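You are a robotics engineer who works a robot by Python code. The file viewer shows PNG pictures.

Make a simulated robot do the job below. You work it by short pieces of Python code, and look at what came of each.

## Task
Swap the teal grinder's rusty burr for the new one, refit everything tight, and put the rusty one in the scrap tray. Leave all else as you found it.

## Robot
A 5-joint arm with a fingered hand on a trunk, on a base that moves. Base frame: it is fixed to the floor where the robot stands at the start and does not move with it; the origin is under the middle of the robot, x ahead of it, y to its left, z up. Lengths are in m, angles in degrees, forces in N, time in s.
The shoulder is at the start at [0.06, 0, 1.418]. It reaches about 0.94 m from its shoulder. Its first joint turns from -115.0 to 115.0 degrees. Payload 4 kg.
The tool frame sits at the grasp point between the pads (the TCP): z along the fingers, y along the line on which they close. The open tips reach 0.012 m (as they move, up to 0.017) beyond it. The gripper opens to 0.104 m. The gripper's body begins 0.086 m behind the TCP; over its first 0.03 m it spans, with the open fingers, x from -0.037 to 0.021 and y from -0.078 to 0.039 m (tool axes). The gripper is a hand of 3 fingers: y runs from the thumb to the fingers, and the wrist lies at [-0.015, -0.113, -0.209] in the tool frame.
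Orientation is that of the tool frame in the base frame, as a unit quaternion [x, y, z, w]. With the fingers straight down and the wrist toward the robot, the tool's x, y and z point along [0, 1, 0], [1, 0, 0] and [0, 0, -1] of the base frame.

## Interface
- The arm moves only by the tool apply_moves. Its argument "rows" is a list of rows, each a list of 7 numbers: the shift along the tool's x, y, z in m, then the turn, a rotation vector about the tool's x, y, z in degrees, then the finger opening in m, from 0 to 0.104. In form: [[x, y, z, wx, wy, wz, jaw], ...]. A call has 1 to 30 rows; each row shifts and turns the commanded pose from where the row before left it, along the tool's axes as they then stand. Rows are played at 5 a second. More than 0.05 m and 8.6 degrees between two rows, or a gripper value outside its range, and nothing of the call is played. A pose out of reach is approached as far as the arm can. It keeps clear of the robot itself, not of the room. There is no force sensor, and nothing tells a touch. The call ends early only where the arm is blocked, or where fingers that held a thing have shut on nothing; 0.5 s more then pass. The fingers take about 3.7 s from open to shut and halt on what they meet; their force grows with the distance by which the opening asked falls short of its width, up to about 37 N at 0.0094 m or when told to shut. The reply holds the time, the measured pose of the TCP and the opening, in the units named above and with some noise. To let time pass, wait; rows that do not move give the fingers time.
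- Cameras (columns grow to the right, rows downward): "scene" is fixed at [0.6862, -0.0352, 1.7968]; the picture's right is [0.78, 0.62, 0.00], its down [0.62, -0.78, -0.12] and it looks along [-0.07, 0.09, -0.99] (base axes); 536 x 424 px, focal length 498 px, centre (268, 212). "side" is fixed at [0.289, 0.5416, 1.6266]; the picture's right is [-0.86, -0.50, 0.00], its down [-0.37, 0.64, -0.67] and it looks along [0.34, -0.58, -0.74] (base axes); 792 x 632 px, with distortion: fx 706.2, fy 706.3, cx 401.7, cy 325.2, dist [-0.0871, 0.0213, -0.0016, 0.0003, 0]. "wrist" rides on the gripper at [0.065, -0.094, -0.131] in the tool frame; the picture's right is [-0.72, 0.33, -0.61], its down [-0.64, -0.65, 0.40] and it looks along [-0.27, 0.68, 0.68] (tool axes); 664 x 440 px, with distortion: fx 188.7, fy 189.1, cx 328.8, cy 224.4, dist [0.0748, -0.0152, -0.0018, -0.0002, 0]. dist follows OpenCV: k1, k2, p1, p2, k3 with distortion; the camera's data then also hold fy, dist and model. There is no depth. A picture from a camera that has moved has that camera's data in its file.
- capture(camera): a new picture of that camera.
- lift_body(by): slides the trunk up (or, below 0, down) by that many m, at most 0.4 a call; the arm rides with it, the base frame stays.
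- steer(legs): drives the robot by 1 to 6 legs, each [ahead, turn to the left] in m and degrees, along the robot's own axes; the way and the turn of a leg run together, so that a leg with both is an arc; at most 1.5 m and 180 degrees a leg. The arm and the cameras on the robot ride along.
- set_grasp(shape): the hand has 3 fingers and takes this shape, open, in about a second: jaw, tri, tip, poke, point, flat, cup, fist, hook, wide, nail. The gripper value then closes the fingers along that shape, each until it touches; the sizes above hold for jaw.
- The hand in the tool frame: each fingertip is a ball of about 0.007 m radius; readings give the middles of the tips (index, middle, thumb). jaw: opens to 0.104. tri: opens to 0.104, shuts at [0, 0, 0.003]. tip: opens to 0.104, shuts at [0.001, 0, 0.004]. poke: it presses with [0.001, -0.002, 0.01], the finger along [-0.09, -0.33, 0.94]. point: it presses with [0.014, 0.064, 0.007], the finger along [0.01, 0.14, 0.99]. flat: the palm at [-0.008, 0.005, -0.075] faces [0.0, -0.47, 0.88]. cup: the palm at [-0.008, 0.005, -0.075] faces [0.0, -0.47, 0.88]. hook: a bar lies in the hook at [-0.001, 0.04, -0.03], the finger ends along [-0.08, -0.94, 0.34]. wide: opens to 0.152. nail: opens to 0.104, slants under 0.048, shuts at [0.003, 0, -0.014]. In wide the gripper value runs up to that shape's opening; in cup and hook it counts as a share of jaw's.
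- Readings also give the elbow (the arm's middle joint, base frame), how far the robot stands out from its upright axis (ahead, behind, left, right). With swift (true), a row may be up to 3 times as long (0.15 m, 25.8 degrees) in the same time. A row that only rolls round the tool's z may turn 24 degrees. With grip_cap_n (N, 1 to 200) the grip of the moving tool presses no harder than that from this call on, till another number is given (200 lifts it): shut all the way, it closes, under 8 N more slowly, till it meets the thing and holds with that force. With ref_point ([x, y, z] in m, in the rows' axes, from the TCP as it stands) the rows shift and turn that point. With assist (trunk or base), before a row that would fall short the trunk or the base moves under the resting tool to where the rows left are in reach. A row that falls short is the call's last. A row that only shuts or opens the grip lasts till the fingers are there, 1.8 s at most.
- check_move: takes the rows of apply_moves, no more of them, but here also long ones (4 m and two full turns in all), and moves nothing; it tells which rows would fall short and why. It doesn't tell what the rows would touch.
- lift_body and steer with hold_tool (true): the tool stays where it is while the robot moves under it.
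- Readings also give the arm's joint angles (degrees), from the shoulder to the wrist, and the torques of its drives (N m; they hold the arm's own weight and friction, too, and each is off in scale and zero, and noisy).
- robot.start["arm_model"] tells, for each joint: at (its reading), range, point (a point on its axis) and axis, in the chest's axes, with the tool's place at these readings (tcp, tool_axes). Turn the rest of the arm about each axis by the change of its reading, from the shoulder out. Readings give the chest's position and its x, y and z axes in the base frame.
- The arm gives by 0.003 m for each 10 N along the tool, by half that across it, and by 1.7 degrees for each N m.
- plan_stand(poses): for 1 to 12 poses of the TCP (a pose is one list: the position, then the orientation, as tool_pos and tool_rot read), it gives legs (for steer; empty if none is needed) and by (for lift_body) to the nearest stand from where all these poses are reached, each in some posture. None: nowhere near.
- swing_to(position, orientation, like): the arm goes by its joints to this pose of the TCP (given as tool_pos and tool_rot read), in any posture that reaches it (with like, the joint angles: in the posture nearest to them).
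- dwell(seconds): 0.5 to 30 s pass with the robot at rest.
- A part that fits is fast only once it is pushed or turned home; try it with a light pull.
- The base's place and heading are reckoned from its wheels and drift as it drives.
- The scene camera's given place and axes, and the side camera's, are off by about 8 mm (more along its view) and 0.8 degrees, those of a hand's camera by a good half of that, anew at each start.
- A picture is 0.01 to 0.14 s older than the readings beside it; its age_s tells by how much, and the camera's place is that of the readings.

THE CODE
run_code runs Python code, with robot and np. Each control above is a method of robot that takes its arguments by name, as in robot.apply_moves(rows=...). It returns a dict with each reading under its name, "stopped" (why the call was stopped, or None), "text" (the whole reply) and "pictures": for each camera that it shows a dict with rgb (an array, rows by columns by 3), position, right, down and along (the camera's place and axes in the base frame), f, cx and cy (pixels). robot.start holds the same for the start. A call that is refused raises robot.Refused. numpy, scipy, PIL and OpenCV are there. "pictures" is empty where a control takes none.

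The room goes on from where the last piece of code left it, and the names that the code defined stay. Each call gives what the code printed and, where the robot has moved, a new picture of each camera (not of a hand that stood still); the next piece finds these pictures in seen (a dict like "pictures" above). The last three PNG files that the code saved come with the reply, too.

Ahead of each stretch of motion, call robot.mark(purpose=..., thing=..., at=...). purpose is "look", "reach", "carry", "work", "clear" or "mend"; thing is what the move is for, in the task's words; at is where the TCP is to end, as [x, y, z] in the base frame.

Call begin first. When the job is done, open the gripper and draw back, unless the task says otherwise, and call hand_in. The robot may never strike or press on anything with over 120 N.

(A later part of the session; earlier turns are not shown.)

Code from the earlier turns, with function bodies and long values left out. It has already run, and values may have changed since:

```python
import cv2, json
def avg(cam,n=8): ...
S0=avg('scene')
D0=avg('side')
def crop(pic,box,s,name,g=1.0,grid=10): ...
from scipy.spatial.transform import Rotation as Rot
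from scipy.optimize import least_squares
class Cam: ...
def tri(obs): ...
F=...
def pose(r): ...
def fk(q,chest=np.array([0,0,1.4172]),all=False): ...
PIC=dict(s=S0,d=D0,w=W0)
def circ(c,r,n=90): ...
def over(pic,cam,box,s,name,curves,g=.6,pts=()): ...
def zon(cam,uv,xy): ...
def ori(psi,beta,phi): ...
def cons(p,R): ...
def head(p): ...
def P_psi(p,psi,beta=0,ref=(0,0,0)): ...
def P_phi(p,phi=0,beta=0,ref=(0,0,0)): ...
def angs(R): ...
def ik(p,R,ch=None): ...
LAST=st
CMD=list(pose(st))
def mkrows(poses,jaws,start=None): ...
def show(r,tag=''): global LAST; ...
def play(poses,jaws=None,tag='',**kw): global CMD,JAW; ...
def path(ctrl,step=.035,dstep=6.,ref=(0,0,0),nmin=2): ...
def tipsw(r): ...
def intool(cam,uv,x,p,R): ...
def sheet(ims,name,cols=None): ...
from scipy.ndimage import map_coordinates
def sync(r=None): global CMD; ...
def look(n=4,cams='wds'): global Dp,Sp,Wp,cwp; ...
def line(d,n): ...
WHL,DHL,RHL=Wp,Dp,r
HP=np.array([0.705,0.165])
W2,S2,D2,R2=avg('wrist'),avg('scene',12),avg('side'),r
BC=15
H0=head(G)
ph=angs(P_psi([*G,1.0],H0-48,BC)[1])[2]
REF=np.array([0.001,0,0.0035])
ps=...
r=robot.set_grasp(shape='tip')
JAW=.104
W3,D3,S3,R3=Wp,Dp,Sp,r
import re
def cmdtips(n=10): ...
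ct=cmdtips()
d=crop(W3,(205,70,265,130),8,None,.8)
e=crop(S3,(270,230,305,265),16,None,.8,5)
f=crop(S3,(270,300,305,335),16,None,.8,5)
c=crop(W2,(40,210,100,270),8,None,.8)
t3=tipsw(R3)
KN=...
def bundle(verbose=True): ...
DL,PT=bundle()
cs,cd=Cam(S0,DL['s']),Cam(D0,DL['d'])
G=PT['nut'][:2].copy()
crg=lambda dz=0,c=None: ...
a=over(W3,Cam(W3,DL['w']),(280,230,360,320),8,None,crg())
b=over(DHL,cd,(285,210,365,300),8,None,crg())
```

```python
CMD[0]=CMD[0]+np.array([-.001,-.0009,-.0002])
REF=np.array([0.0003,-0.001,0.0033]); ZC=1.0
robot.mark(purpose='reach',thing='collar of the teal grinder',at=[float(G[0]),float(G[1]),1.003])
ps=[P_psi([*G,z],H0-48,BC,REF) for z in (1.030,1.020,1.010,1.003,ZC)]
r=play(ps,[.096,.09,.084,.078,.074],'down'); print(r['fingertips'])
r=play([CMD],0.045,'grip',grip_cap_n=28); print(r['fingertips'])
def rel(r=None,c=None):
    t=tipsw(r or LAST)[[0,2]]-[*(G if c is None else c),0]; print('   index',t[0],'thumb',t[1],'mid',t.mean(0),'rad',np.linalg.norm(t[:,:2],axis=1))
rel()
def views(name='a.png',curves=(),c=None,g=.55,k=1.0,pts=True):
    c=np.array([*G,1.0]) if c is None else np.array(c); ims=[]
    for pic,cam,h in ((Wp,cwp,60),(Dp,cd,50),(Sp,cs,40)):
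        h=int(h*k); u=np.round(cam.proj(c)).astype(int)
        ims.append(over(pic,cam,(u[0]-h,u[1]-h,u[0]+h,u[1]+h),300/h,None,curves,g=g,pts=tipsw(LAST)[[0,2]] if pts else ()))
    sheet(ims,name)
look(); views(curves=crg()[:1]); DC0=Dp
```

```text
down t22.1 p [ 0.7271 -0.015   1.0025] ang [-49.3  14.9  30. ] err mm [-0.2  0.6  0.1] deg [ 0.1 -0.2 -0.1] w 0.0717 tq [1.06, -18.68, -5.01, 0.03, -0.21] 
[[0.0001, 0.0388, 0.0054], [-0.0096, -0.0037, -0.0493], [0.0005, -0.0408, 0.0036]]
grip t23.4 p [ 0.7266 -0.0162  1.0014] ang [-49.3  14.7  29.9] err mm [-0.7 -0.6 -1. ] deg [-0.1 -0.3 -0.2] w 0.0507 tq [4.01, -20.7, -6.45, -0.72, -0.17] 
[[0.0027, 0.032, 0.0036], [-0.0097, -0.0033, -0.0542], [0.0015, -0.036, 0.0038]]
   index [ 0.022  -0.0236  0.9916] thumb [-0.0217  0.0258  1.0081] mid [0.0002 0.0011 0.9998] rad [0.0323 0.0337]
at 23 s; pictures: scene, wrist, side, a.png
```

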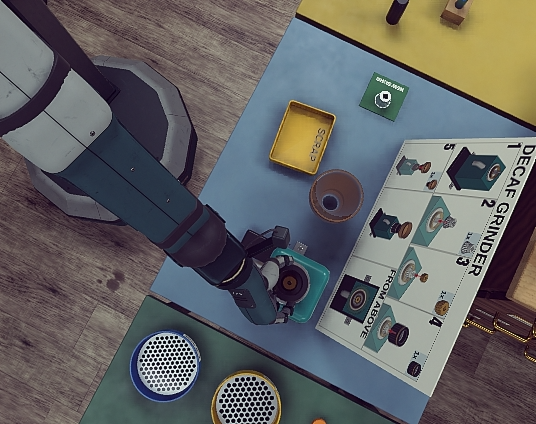

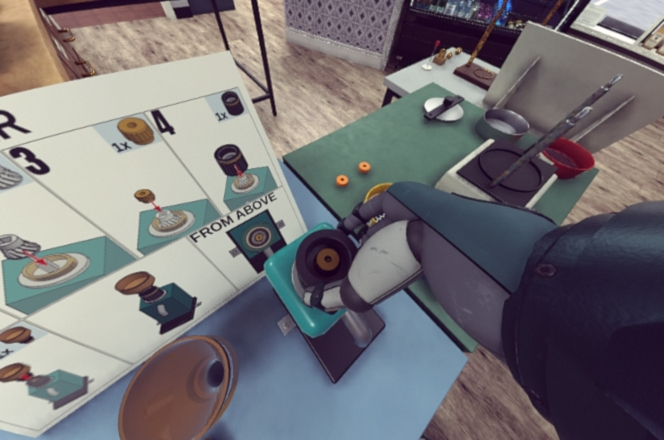

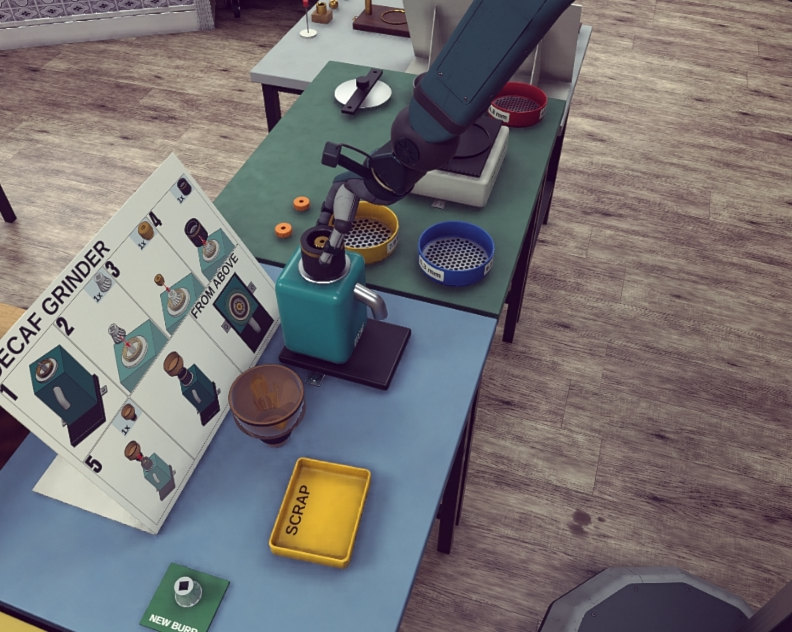

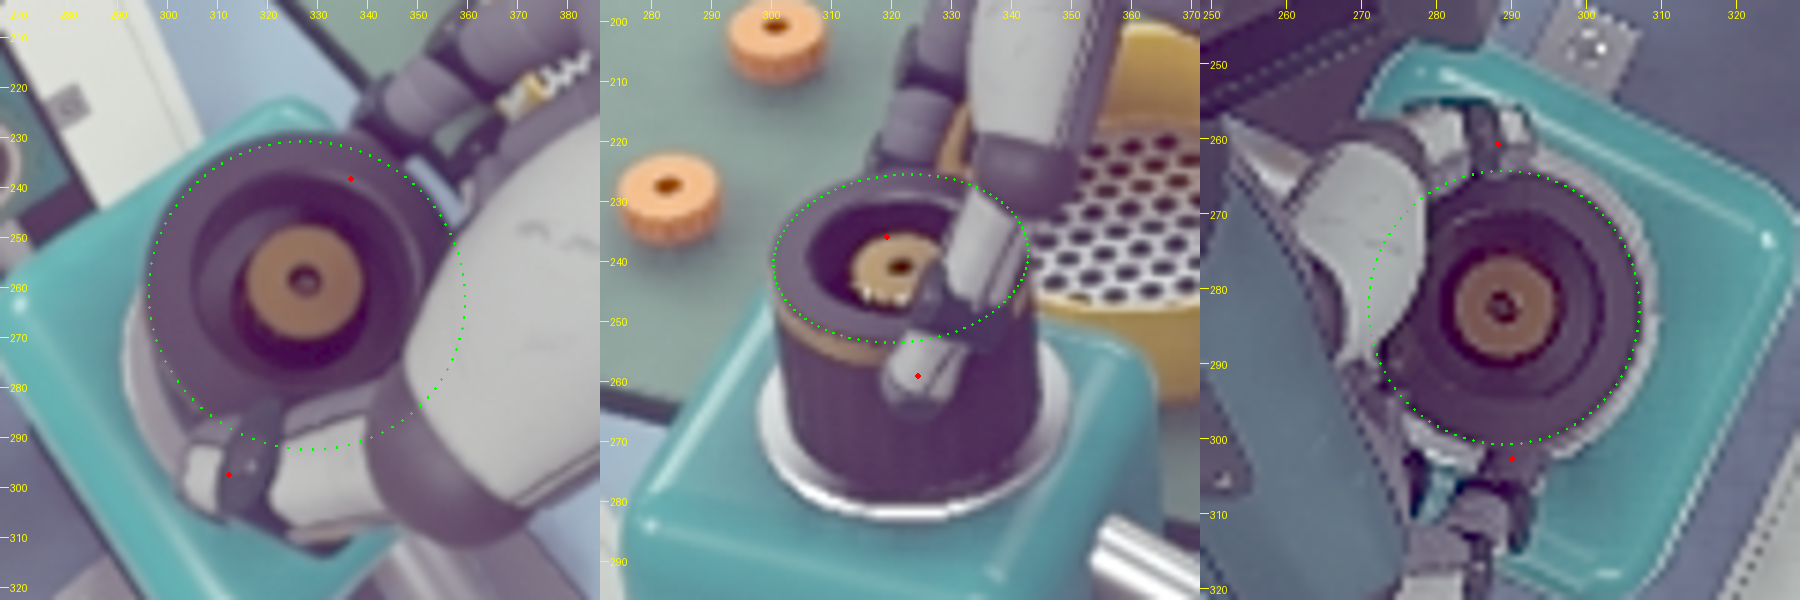

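```python
def stroke(a,b,beta,z0,z1,ref,c=None,dmax=8.3,ease=True,ref1=None):
    c=G if c is None else c; ref1=ref if ref1 is None else ref1
    f=lambda u:P_psi([*c,z0+(z1-z0)*u],H0+a+(b-a)*u,beta,np.array(ref)*(1-u)+np.array(ref1)*u)
    u=np.linspace(0,1,60); ps=[f(v) for v in u]
    s=np.r_[0,np.cumsum([np.degrees(Rot.from_matrix(x[1].T@y[1]).magnitude()) for x,y in zip(ps,ps[1:])])]
    n=2
    while True:
        w=np.ones(n)
        if ease: w[0]=.55;w[-1]=.55
        if w.sum()*dmax>=s[-1]: break
        n+=1
    return [f(v) for v in np.interp(np.cumsum(w)/w.sum()*s[-1],s,u)]
robot.mark(purpose='work',thing='collar of the teal grinder',at=[float(G[0]),float(G[1]),1.003])
REF2=np.array([0.001,-0.0018,0.0035])
r=play(stroke(-48,-15,BC,ZC,ZC+.0004,REF,ref1=REF2),tag='turn'); print(r['fingertips']); rel()
look(8); views(curves=crg()[:1])
sheet([crop(DC0,(290,215,360,290),10,None,.35),crop(Dp,(290,215,360,290),10,None,.35)],'b.png')
```

```text
turn t25.3 p [ 0.73   -0.0155  1.0035] ang [-16.5  14.6   6.5] err mm [ 0.3 -0.4  0.3] deg [ 0.2 -0.5 -0.4] w 0.0507 tq [0.9, -21.29, -7.02, -0.12, -0.16] 
[[0.001, 0.0314, 0.0039], [-0.0087, -0.0023, -0.059], [-0.0024, -0.0358, 0.003]]
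   index [ 0.031  -0.0094  0.992 ] thumb [-0.0322  0.0057  1.0094] mid [-0.0006 -0.0019  1.0007] rad [0.0324 0.0327]
at 25 s; pictures: scene, wrist, side, a.png, b.png
```

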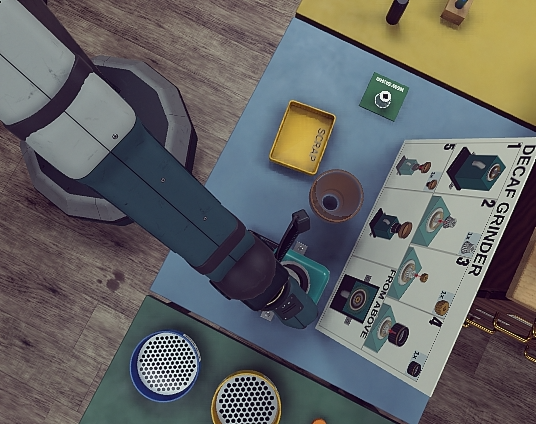

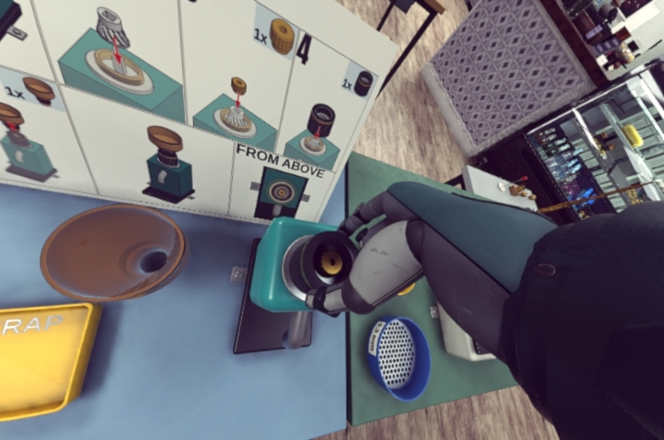

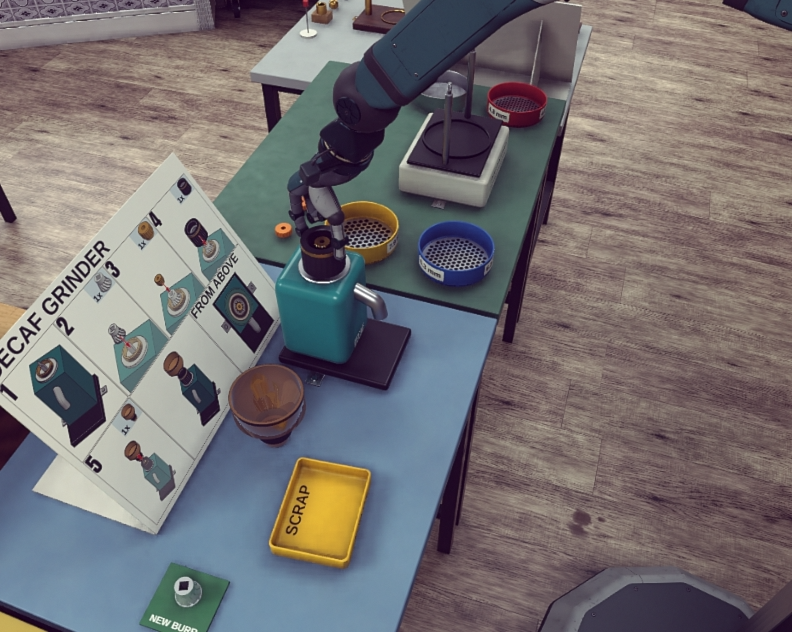

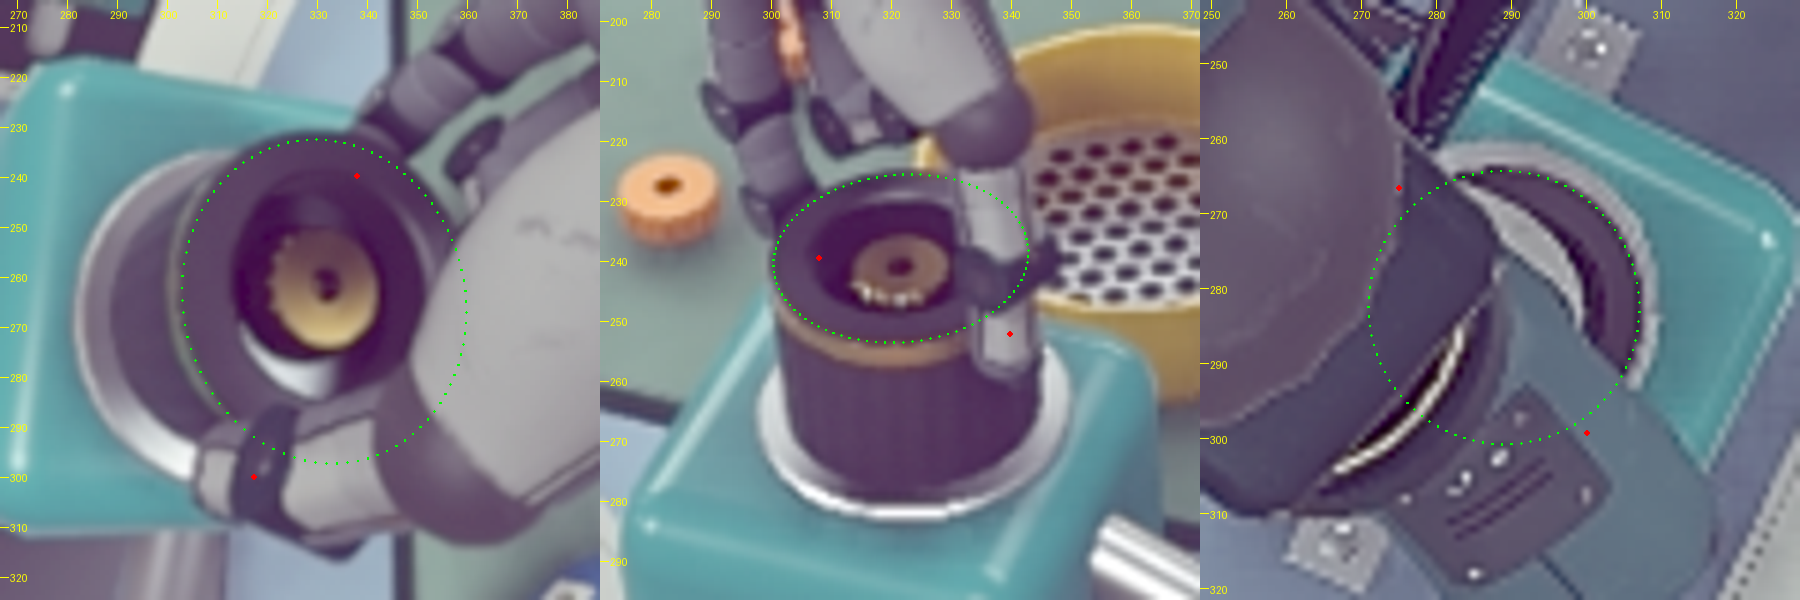

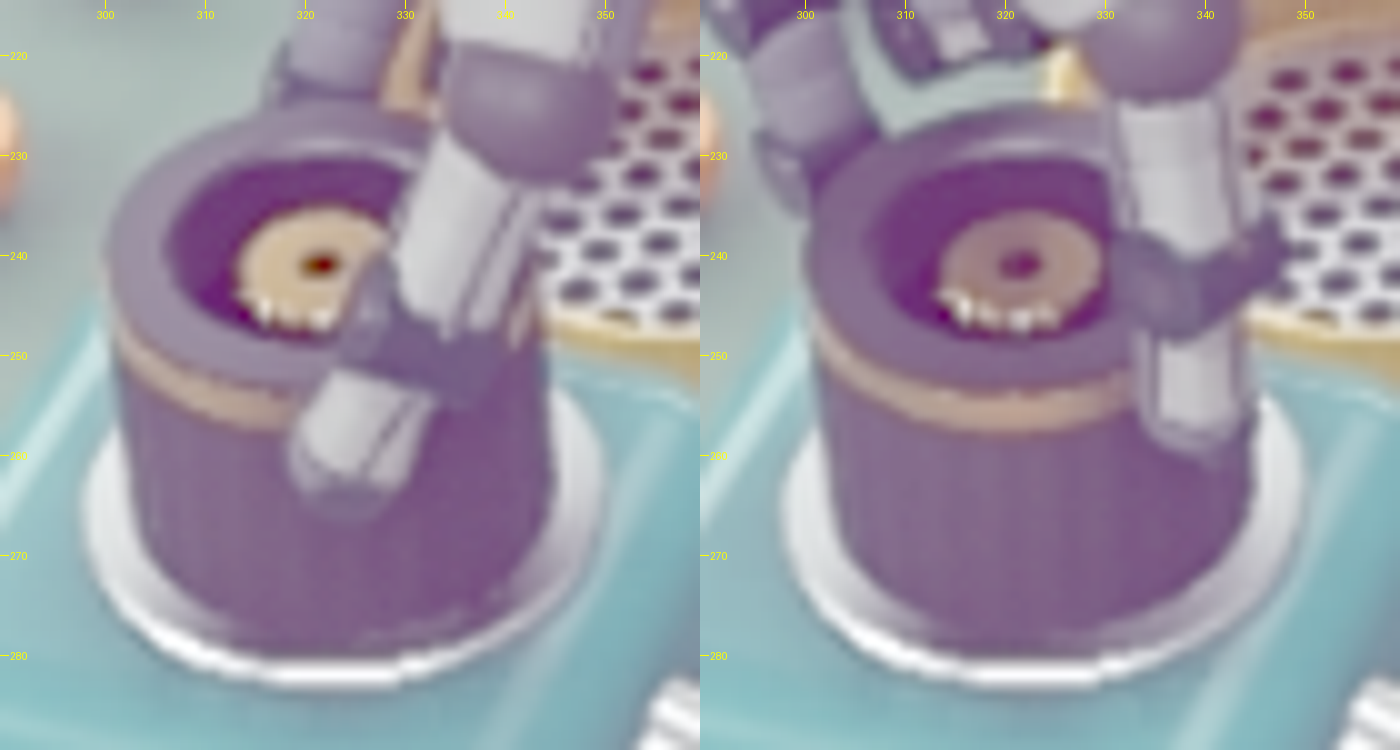

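```python
REF3=np.array([-0.001,-0.0018,0.0035])
r=play(stroke(-15,48,BC,ZC+.0004,ZC+.0015,REF2,ref1=REF3),tag='turn'); print(r['fingertips']); rel()
look(8); views(curves=crg()[:1])
def band(pic,angs_=np.arange(75,125,2),c=None):
    "height of the collar's brass band in the side picture"
    c=G if c is None else c
    zs=np.arange(0.998,1.035,.0002); a=np.radians(angs_)
    X=np.stack(np.broadcast_arrays(c[0]+.0283*np.cos(a)[None],c[1]+.0283*np.sin(a)[None],zs[:,None]),-1); uv=cd.proj(X)
    im=pic['rgb'].astype(float); v=map_coordinates(im[...,0]+im[...,1]-1.6*im[...,2],[uv[...,1],uv[...,0]],order=1).mean(1)
    w=np.clip(v-(np.median(v)+v.max())/2,0,None); return (w*zs).sum()/w.sum()
print(band(DHL),band(D0),band(Dp))
sheet([crop(DHL,(290,215,360,290),10,None,.35),crop(Dp,(290,215,360,290),10,None,.35)],'b.png')
```

```text
turn t28.0 p [ 0.7292 -0.0097  1.0039] ang [ 46.5  14.6 -31.4] err mm [ 1.9 -0.2  0.5] deg [ 0.2 -0.4 -0.2] w 0.0491 tq [-4.17, -21.44, -5.86, -0.13, -0.04] 
[[-0.0001, 0.0321, 0.004], [-0.0087, -0.0023, -0.059], [0.0014, -0.0358, 0.0031]]
   index [0.024  0.0238 0.9926] thumb [-0.0225 -0.0227  1.0096] mid [0.0007 0.0005 1.0011] rad [0.0338 0.032 ]
1.0092214110818738 1.0091273153875795 1.0096046343051674
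at 28 s; pictures: scene, wrist, side, a.png, b.png
```

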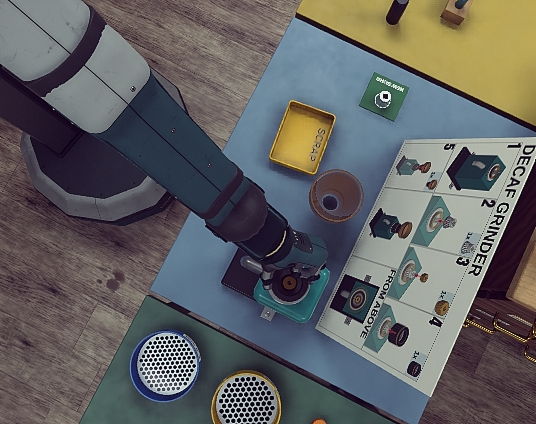

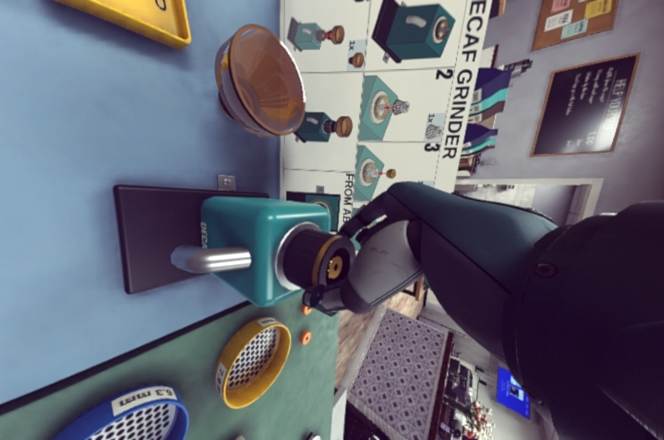

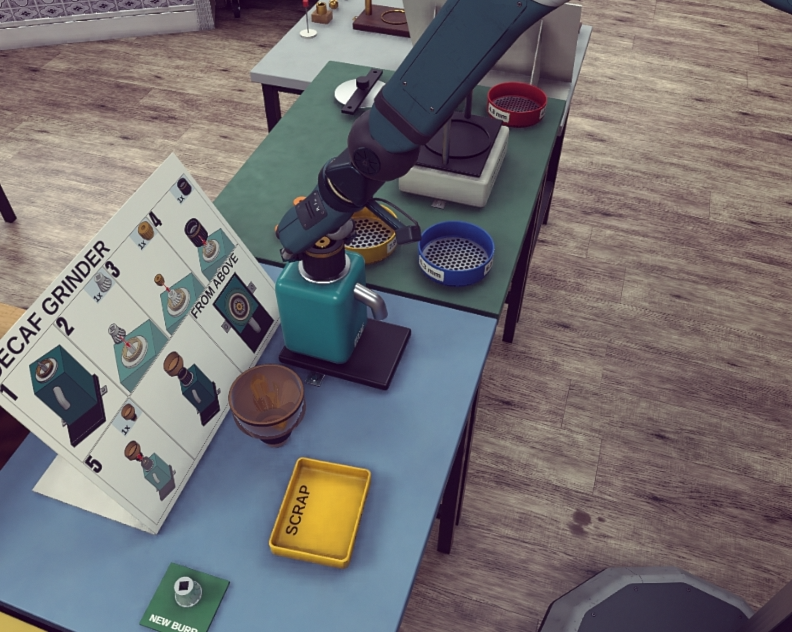

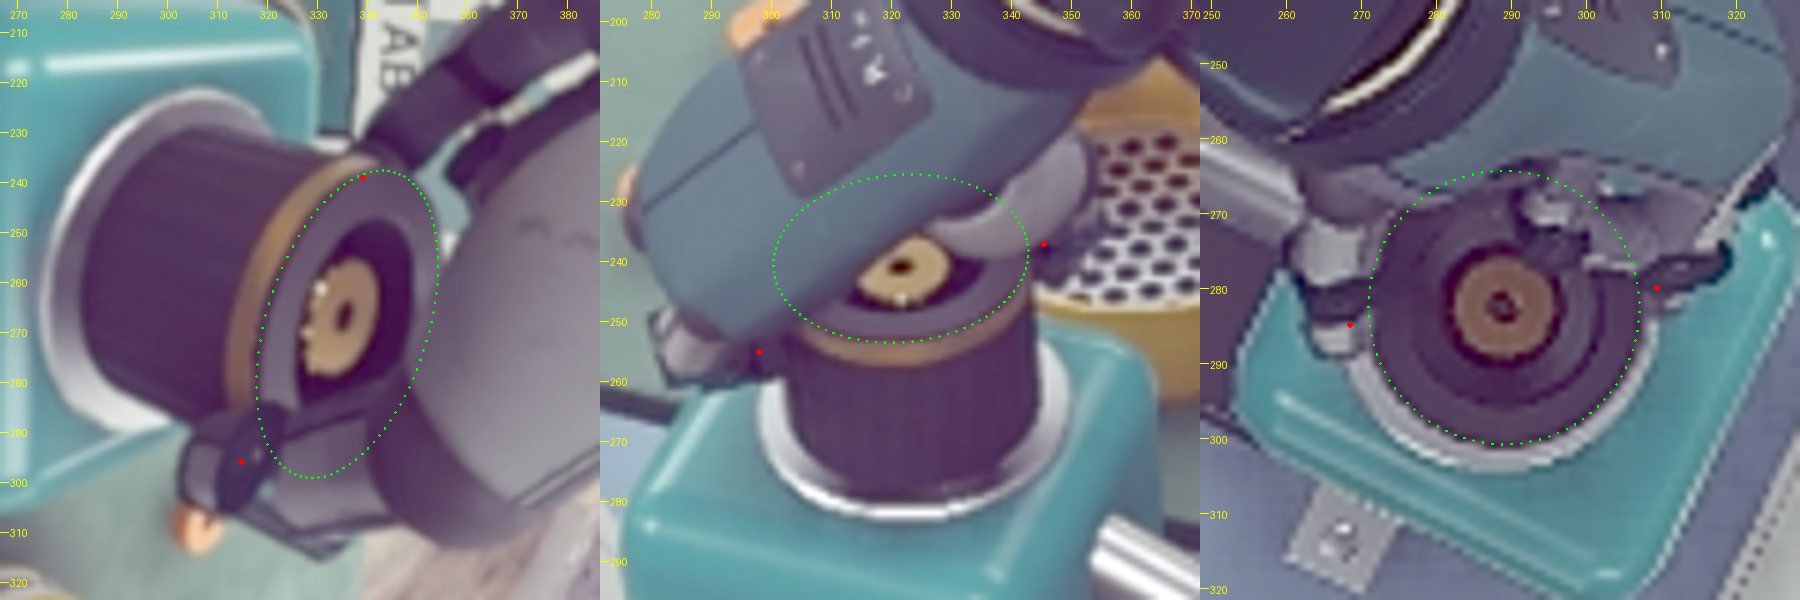

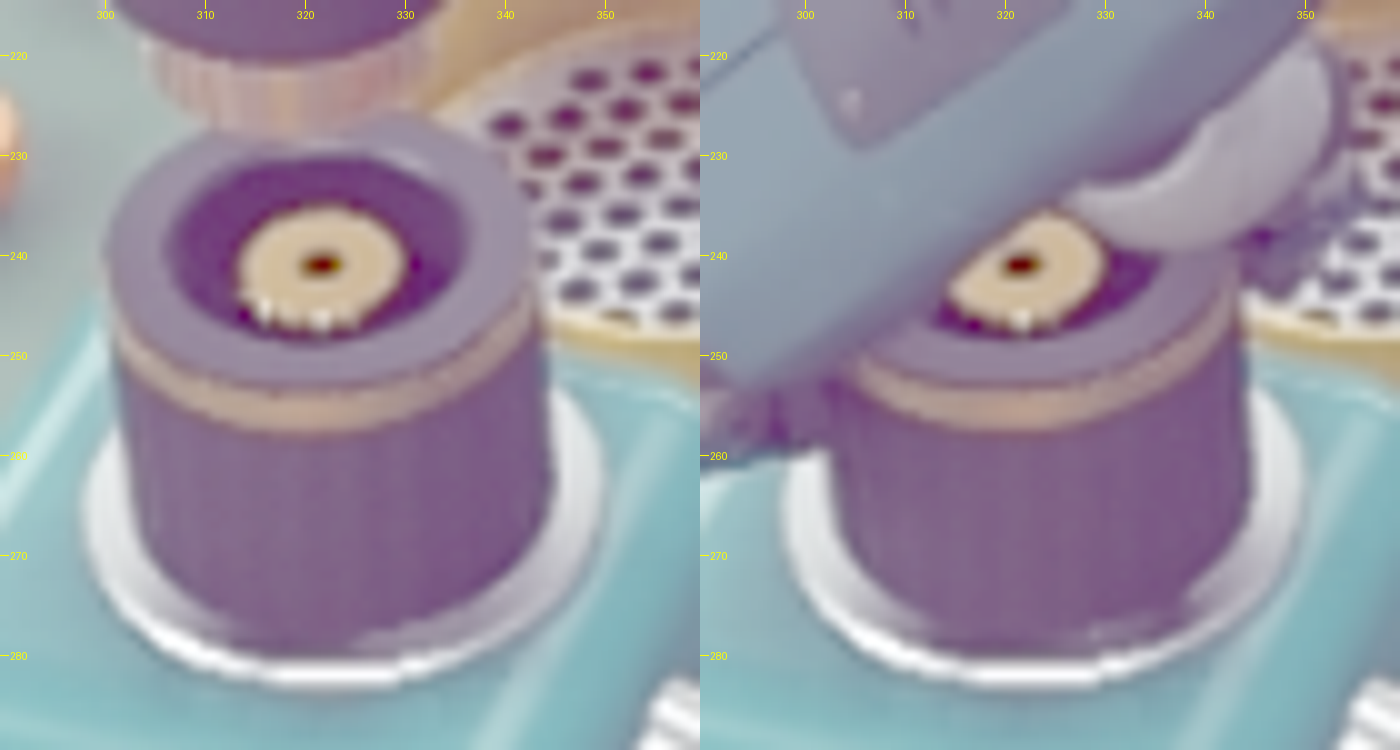

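```python
W4=Wp;R4=r
B0=1.0092; TURN=96; bz=band(Dp)-B0
REFC=np.array([0.0,-0.0005,0.0035])
A0,A1=-45,50
def cur(ref,c=None):
    return angs(CMD[1])[0]-H0,(CMD[0]+CMD[1]@ref)[2]
def regrip(to,beta,z,ref,wopen,wshut,cap,tag):
    a,z0=cur(ref)
    ps=stroke(a,to,beta,z0,z,ref,dmax=8.5)
    r=play([CMD]+ps,wopen,tag+' back'); print('   ',r['fingertips'])
    if r['stopped']: return r
    r=play([CMD],wshut,tag+' grip',grip_cap_n=cap); rel(); return r
def collar_off():
    global TURN,bz
    z=1.002+bz
    r=regrip(A0,BC,z,REFC,.070,.044,25,'collar')
    if r['stopped']: return r
    r=play(stroke(A0,A1,BC,z,z+.002,REFC),tag='collar turn'); rel(); TURN+=A1-A0
    look(6); bz=band(Dp)-B0; print('turned',TURN,'rise mm',round(bz*1e3,2)); return r
r=collar_off()
views(curves=crg(bz)[:1])
```

```text
collar back t32.5 p [ 0.7269 -0.0128  1.0061] ang [-46.2  14.9  26.4] err mm [-0.5  2.3  0.8] deg [ 0.1 -0.2  0. ] w 0.0733 tq [0.69, -21.51, -5.86, -0.56, -0.14] 
    [[0.0004, 0.0435, 0.0041], [-0.0092, -0.0041, -0.0479], [0.0002, -0.0429, 0.0028]]
collar grip t33.8 p [ 0.7261 -0.0151  1.0047] ang [-46.1  14.7  26.2] err mm [-1.3 -0.  -0.6] deg [-0.2 -0.2  0.1] w 0.0496 tq [1.7, -21.57, -5.87, -0.39, -0.12] 
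   index [ 0.022  -0.0229  0.993 ] thumb [-0.024   0.0232  1.0114] mid [-0.001   0.0002  1.0022] rad [0.0318 0.0334]
collar turn t37.7 p [ 0.7262 -0.009   1.0055] ang [ 48.5  14.4 -34.4] err mm [-0.7  1.8 -1.6] deg [ 0.3 -0.5 -0.2] w 0.0496 tq [-3.88, -22.13, -6.77, -0.46, -0.17] 
   index [0.0204 0.0253 0.9937] thumb [-0.0231 -0.0238  1.0118] mid [-0.0014  0.0007  1.0027] rad [0.0325 0.0332]
turned 191 rise mm 0.65
at 38 s; pictures: scene, wrist, side, a.png
```

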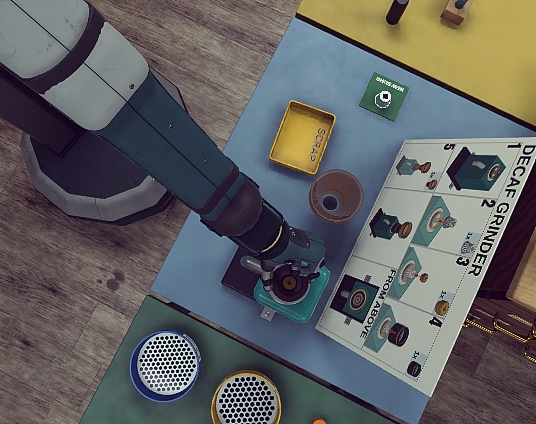

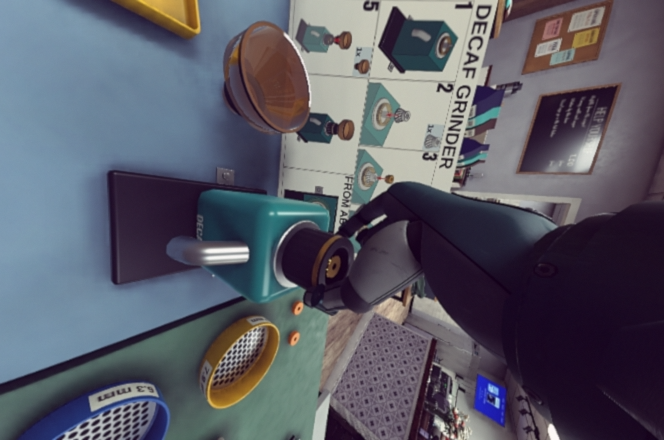

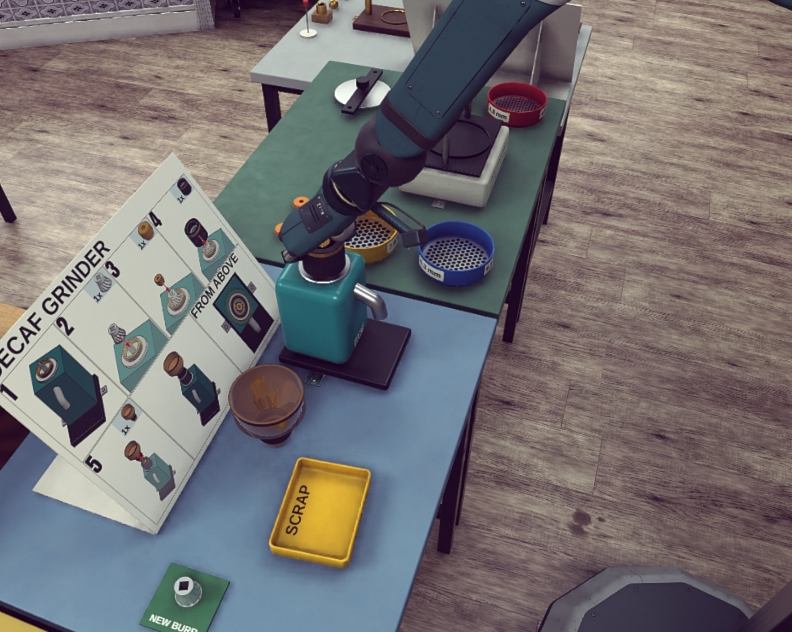

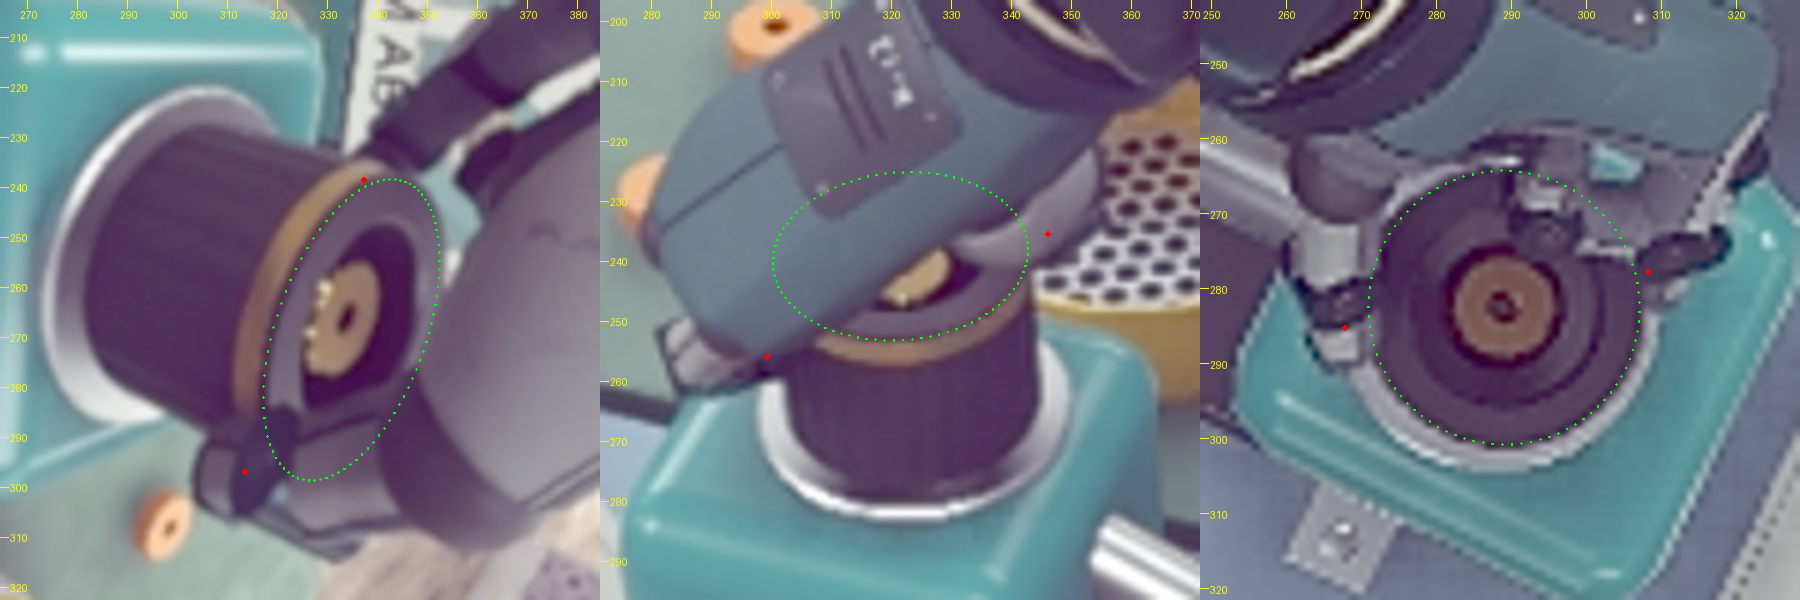

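```python
for i in range(2):
    b_=bz; r=collar_off()
    if r['stopped'] or abs(bz-b_-.0003)>.0007: break
views(curves=crg(bz)[:1])
sheet([crop(W4,(265,210,365,310),8,None,.35),crop(Wp,(265,210,365,310),8,None,.35)],'b.png')
```

```text
collar back t42.2 p [ 0.7266 -0.0148  1.0065] ang [-46.4  14.9  26.5] err mm [-0.8  0.3  0.9] deg [ 0.2 -0.2 -0.2] w 0.071 tq [0.3, -21.78, -6.36, -0.4, -0.18] 
    [[-0.0004, 0.0413, 0.004], [-0.0092, -0.0033, -0.0468], [0.0002, -0.0433, 0.0031]]
collar grip t43.3 p [ 0.7272 -0.0156  1.0053] ang [-46.3  14.8  26.5] err mm [-0.2 -0.5 -0.3] deg [ 0.  -0.3 -0.1] w 0.0516 tq [1.41, -21.48, -5.89, -0.55, -0.16] 
   index [ 0.0227 -0.0228  0.9935] thumb [-0.023   0.0232  1.0112] mid [-0.0001  0.0002  1.0024] rad [0.0322 0.0327]
collar turn t47.2 p [ 0.7274 -0.0096  1.0069] ang [ 48.6  14.8 -34.2] err mm [ 0.5  1.2 -0.4] deg [ 0.2 -0.1 -0.2] w 0.0491 tq [-2.46, -20.54, -4.95, 0.32, -0.11] 
   index [0.0218 0.0223 0.9961] thumb [-0.0238 -0.0227  1.0137] mid [-0.001  -0.0002  1.0049] rad [0.0312 0.0329]
turned 286 rise mm 1.16
collar back t51.7 p [ 0.7279 -0.0152  1.0068] ang [-46.4  14.9  26.5] err mm [ 0.5 -0.1  0.7] deg [ 0.2 -0.2 -0.2] w 0.0729 tq [0.92, -21.37, -5.74, -0.56, -0.18] 
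    [[-0.0002, 0.042, 0.0038], [-0.0084, -0.003, -0.0468], [0.0002, -0.043, 0.0033]]
collar grip t53.0 p [ 0.726  -0.0156  1.005 ] ang [-46.2  14.6  26.3] err mm [-1.4 -0.5 -1.1] deg [-0.2 -0.3 -0.1] w 0.0498 tq [1.5, -22.4, -6.52, -0.59, -0.05] 
   index [ 0.0224 -0.0223  0.9949] thumb [-0.0249  0.0233  1.0109] mid [-0.0013  0.0005  1.0029] rad [0.0316 0.0342]
collar turn t56.9 p [ 0.7286 -0.011   1.0065] ang [ 48.5  14.5 -34.1] err mm [ 1.7 -0.2 -1.3] deg [ 0.4 -0.2 -0.3] w 0.0496 tq [-4.02, -21.55, -4.8, 0.02, -0.07] 
   index [0.0227 0.0238 0.9953] thumb [-0.0221 -0.0254  1.0138] mid [ 0.0003 -0.0008  1.0045] rad [0.0329 0.0336]
turned 381 rise mm 1.63
at 57 s; pictures: scene, wrist, side, a.png, b.png
```

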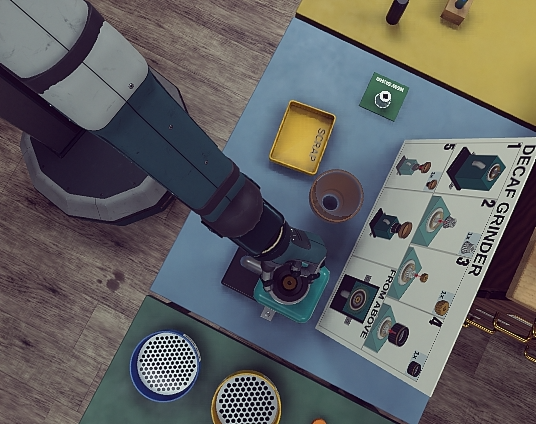

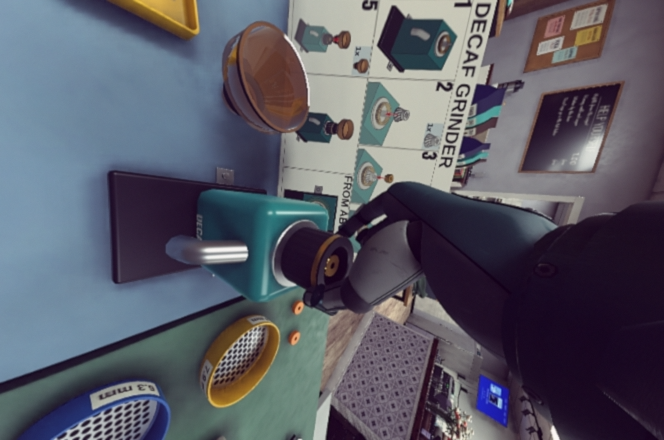

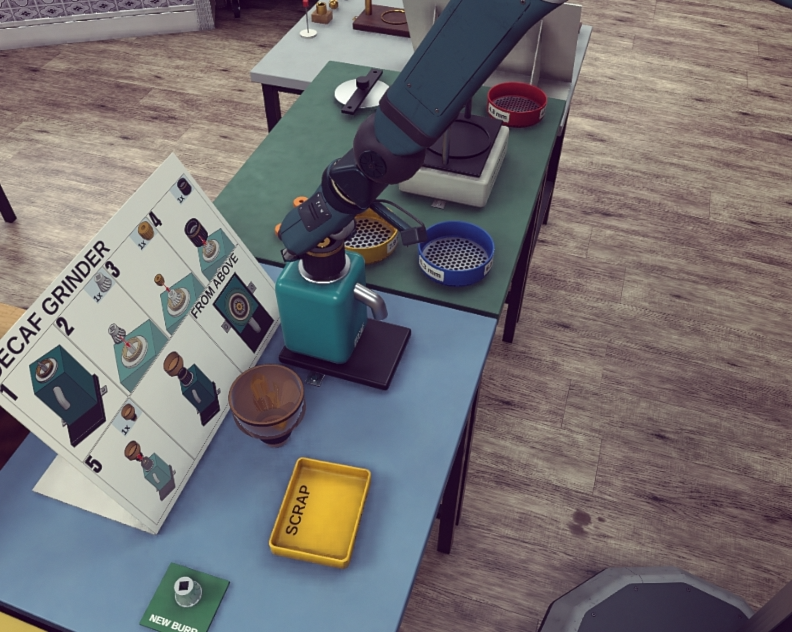

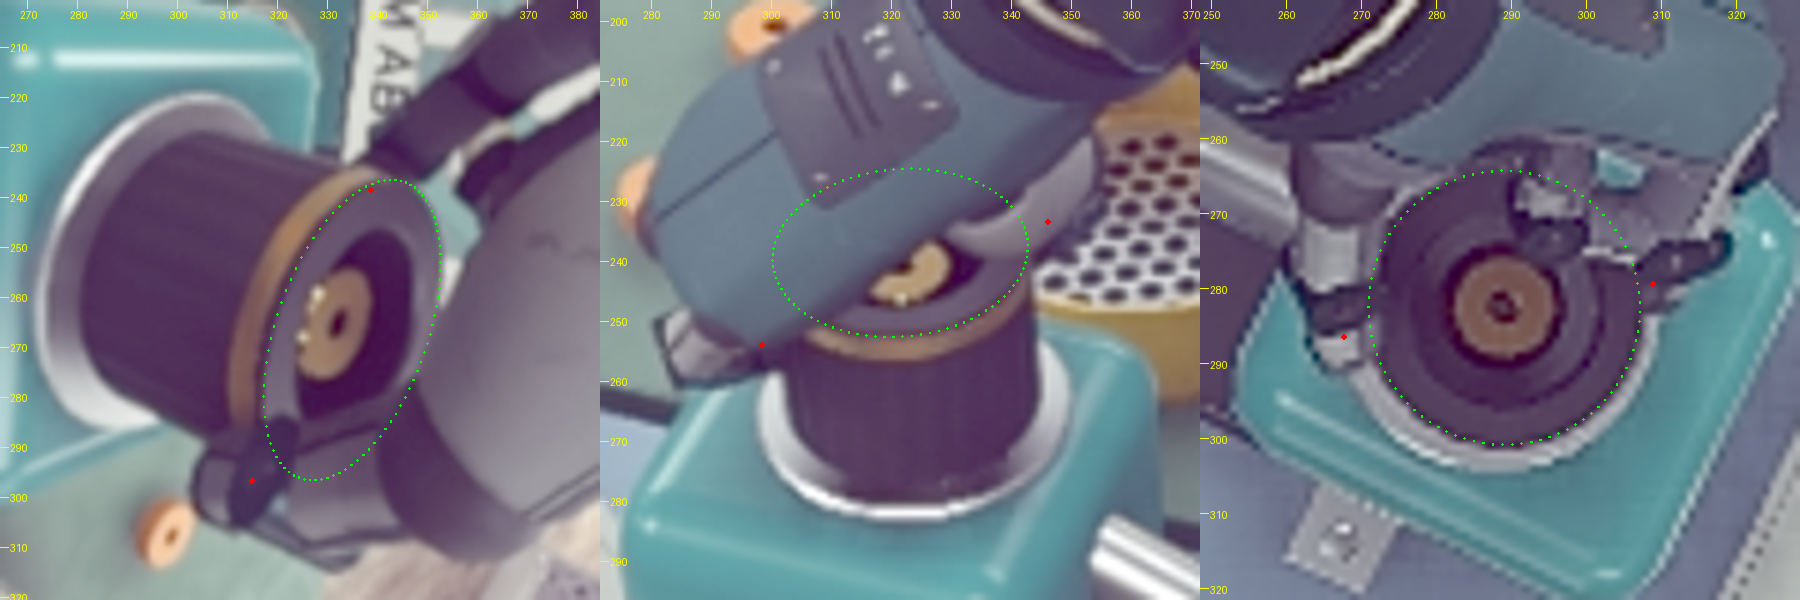

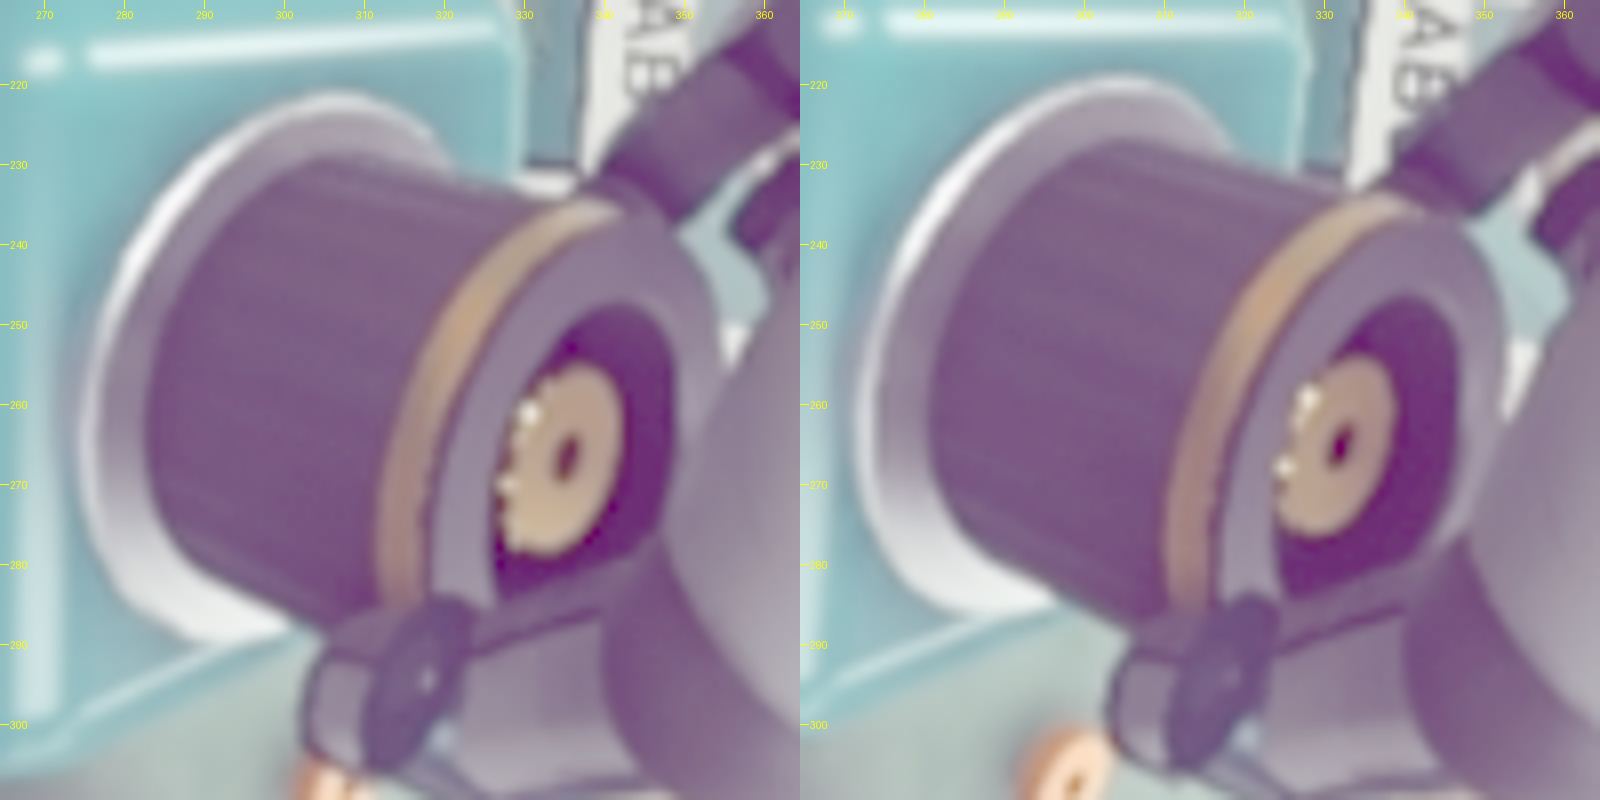

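```python
for i in range(3):
    b_=bz; r=collar_off()
    if r['stopped'] or abs(bz-TURN/360*.0015)>.00028: break
views(curves=crg(bz)[:1])
sheet([crop(W4,(265,210,365,310),8,None,.35),crop(Wp,(265,210,365,310),8,None,.35)],'b.png')
```

```text
collar back t61.4 p [ 0.726  -0.0163  1.0056] ang [-46.6  15.1  26.4] err mm [-1.4 -1.2 -0.9] deg [ 0.2 -0.  -0.4] w 0.0708 tq [0.46, -21.06, -6.36, -0.42, -0.17] 
    [[-0.0002, 0.0419, 0.0036], [-0.0087, -0.0044, -0.0481], [0.0001, -0.0432, 0.0028]]
collar grip t62.5 p [ 0.7263 -0.0166  1.0053] ang [-46.5  14.7  26.4] err mm [-1.1 -1.5 -1.2] deg [-0.1 -0.3 -0.3] w 0.0513 tq [2.79, -21.61, -5.59, -0.32, -0.16] 
   index [ 0.0204 -0.0241  0.9937] thumb [-0.0244  0.0237  1.0113] mid [-0.002  -0.0002  1.0025] rad [0.0316 0.034 ]
collar turn t66.5 p [ 0.7277 -0.0118  1.0058] ang [ 48.6  14.9 -33.9] err mm [ 0.8 -1.  -2.5] deg [ 0.3  0.1 -0.3] w 0.0489 tq [-1.85, -21.88, -5.79, -0.08, -0.19] 
   index [0.0229 0.0216 0.9958] thumb [-0.0224 -0.0255  1.0118] mid [ 0.0003 -0.0019  1.0038] rad [0.0315 0.0339]
turned 476 rise mm 2.05
collar back t70.9 p [ 0.7263 -0.0162  1.0072] ang [-46.5  15.   26.4] err mm [-1.1 -1.1  0.2] deg [ 0.1 -0.1 -0.3] w 0.0725 tq [0.83, -22.01, -6.12, -0.54, -0.15] 
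    [[0.0009, 0.0414, 0.0038], [-0.0088, -0.0043, -0.0472], [-0.0005, -0.0422, 0.0029]]
collar grip t72.0 p [ 0.7267 -0.0167  1.0072] ang [-46.3  14.7  26.4] err mm [-0.7 -1.6  0.2] deg [-0.1 -0.3 -0.2] w 0.0516 tq [2.47, -21.36, -5.89, -0.46, -0.13] 
   index [ 0.0228 -0.0234  0.9958] thumb [-0.024   0.0214  1.013 ] mid [-0.0006 -0.001   1.0044] rad [0.0327 0.0321]
collar turn t75.8 p [ 0.7274 -0.0118  1.0094] ang [ 48.4  14.6 -34.2] err mm [ 0.5 -1.   0.7] deg [ 0.3 -0.2 -0.5] w 0.0489 tq [-3.59, -20.32, -3.86, 0.52, -0.03] 
   index [0.0219 0.0226 0.9972] thumb [-0.0222 -0.0257  1.0159] mid [-0.0002 -0.0016  1.0065] rad [0.0314 0.034 ]
turned 571 rise mm 2.57
collar back t80.3 p [ 0.7274 -0.0173  1.0087] ang [-46.5  15.1  26.2] err mm [ 0.  -2.2  1.2] deg [ 0.   0.1 -0.3] w 0.0721 tq [0.74, -21.95, -6.09, -0.58, -0.15] 
    [[0.0007, 0.0415, 0.0045], [-0.0091, -0.0038, -0.0471], [0.0004, -0.0428, 0.0031]]
collar grip t81.6 p [ 0.7263 -0.0172  1.0067] ang [-46.2  15.   26.1] err mm [-1.1 -2.1 -0.8] deg [-0.1  0.1  0.1] w 0.0494 tq [2.34, -21.93, -6.28, -0.53, -0.08] 
   index [ 0.0223 -0.0237  0.9955] thumb [-0.0248  0.0225  1.0133] mid [-0.0013 -0.0006  1.0044] rad [0.0325 0.0335]
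collar turn t85.4 p [ 0.7287 -0.0113  1.0087] ang [ 48.4  14.6 -34.3] err mm [ 1.8 -0.5 -0.5] deg [ 0.3 -0.3 -0.4] w 0.0494 tq [-3.39, -20.84, -4.68, 0.17, -0.11] 
   index [0.0226 0.0228 0.9975] thumb [-0.0215 -0.0244  1.0148] mid [ 0.0005 -0.0008  1.0061] rad [0.0321 0.0325]
turned 666 rise mm 3.12
at 85 s; pictures: scene, wrist, side, a.png, b.png
```

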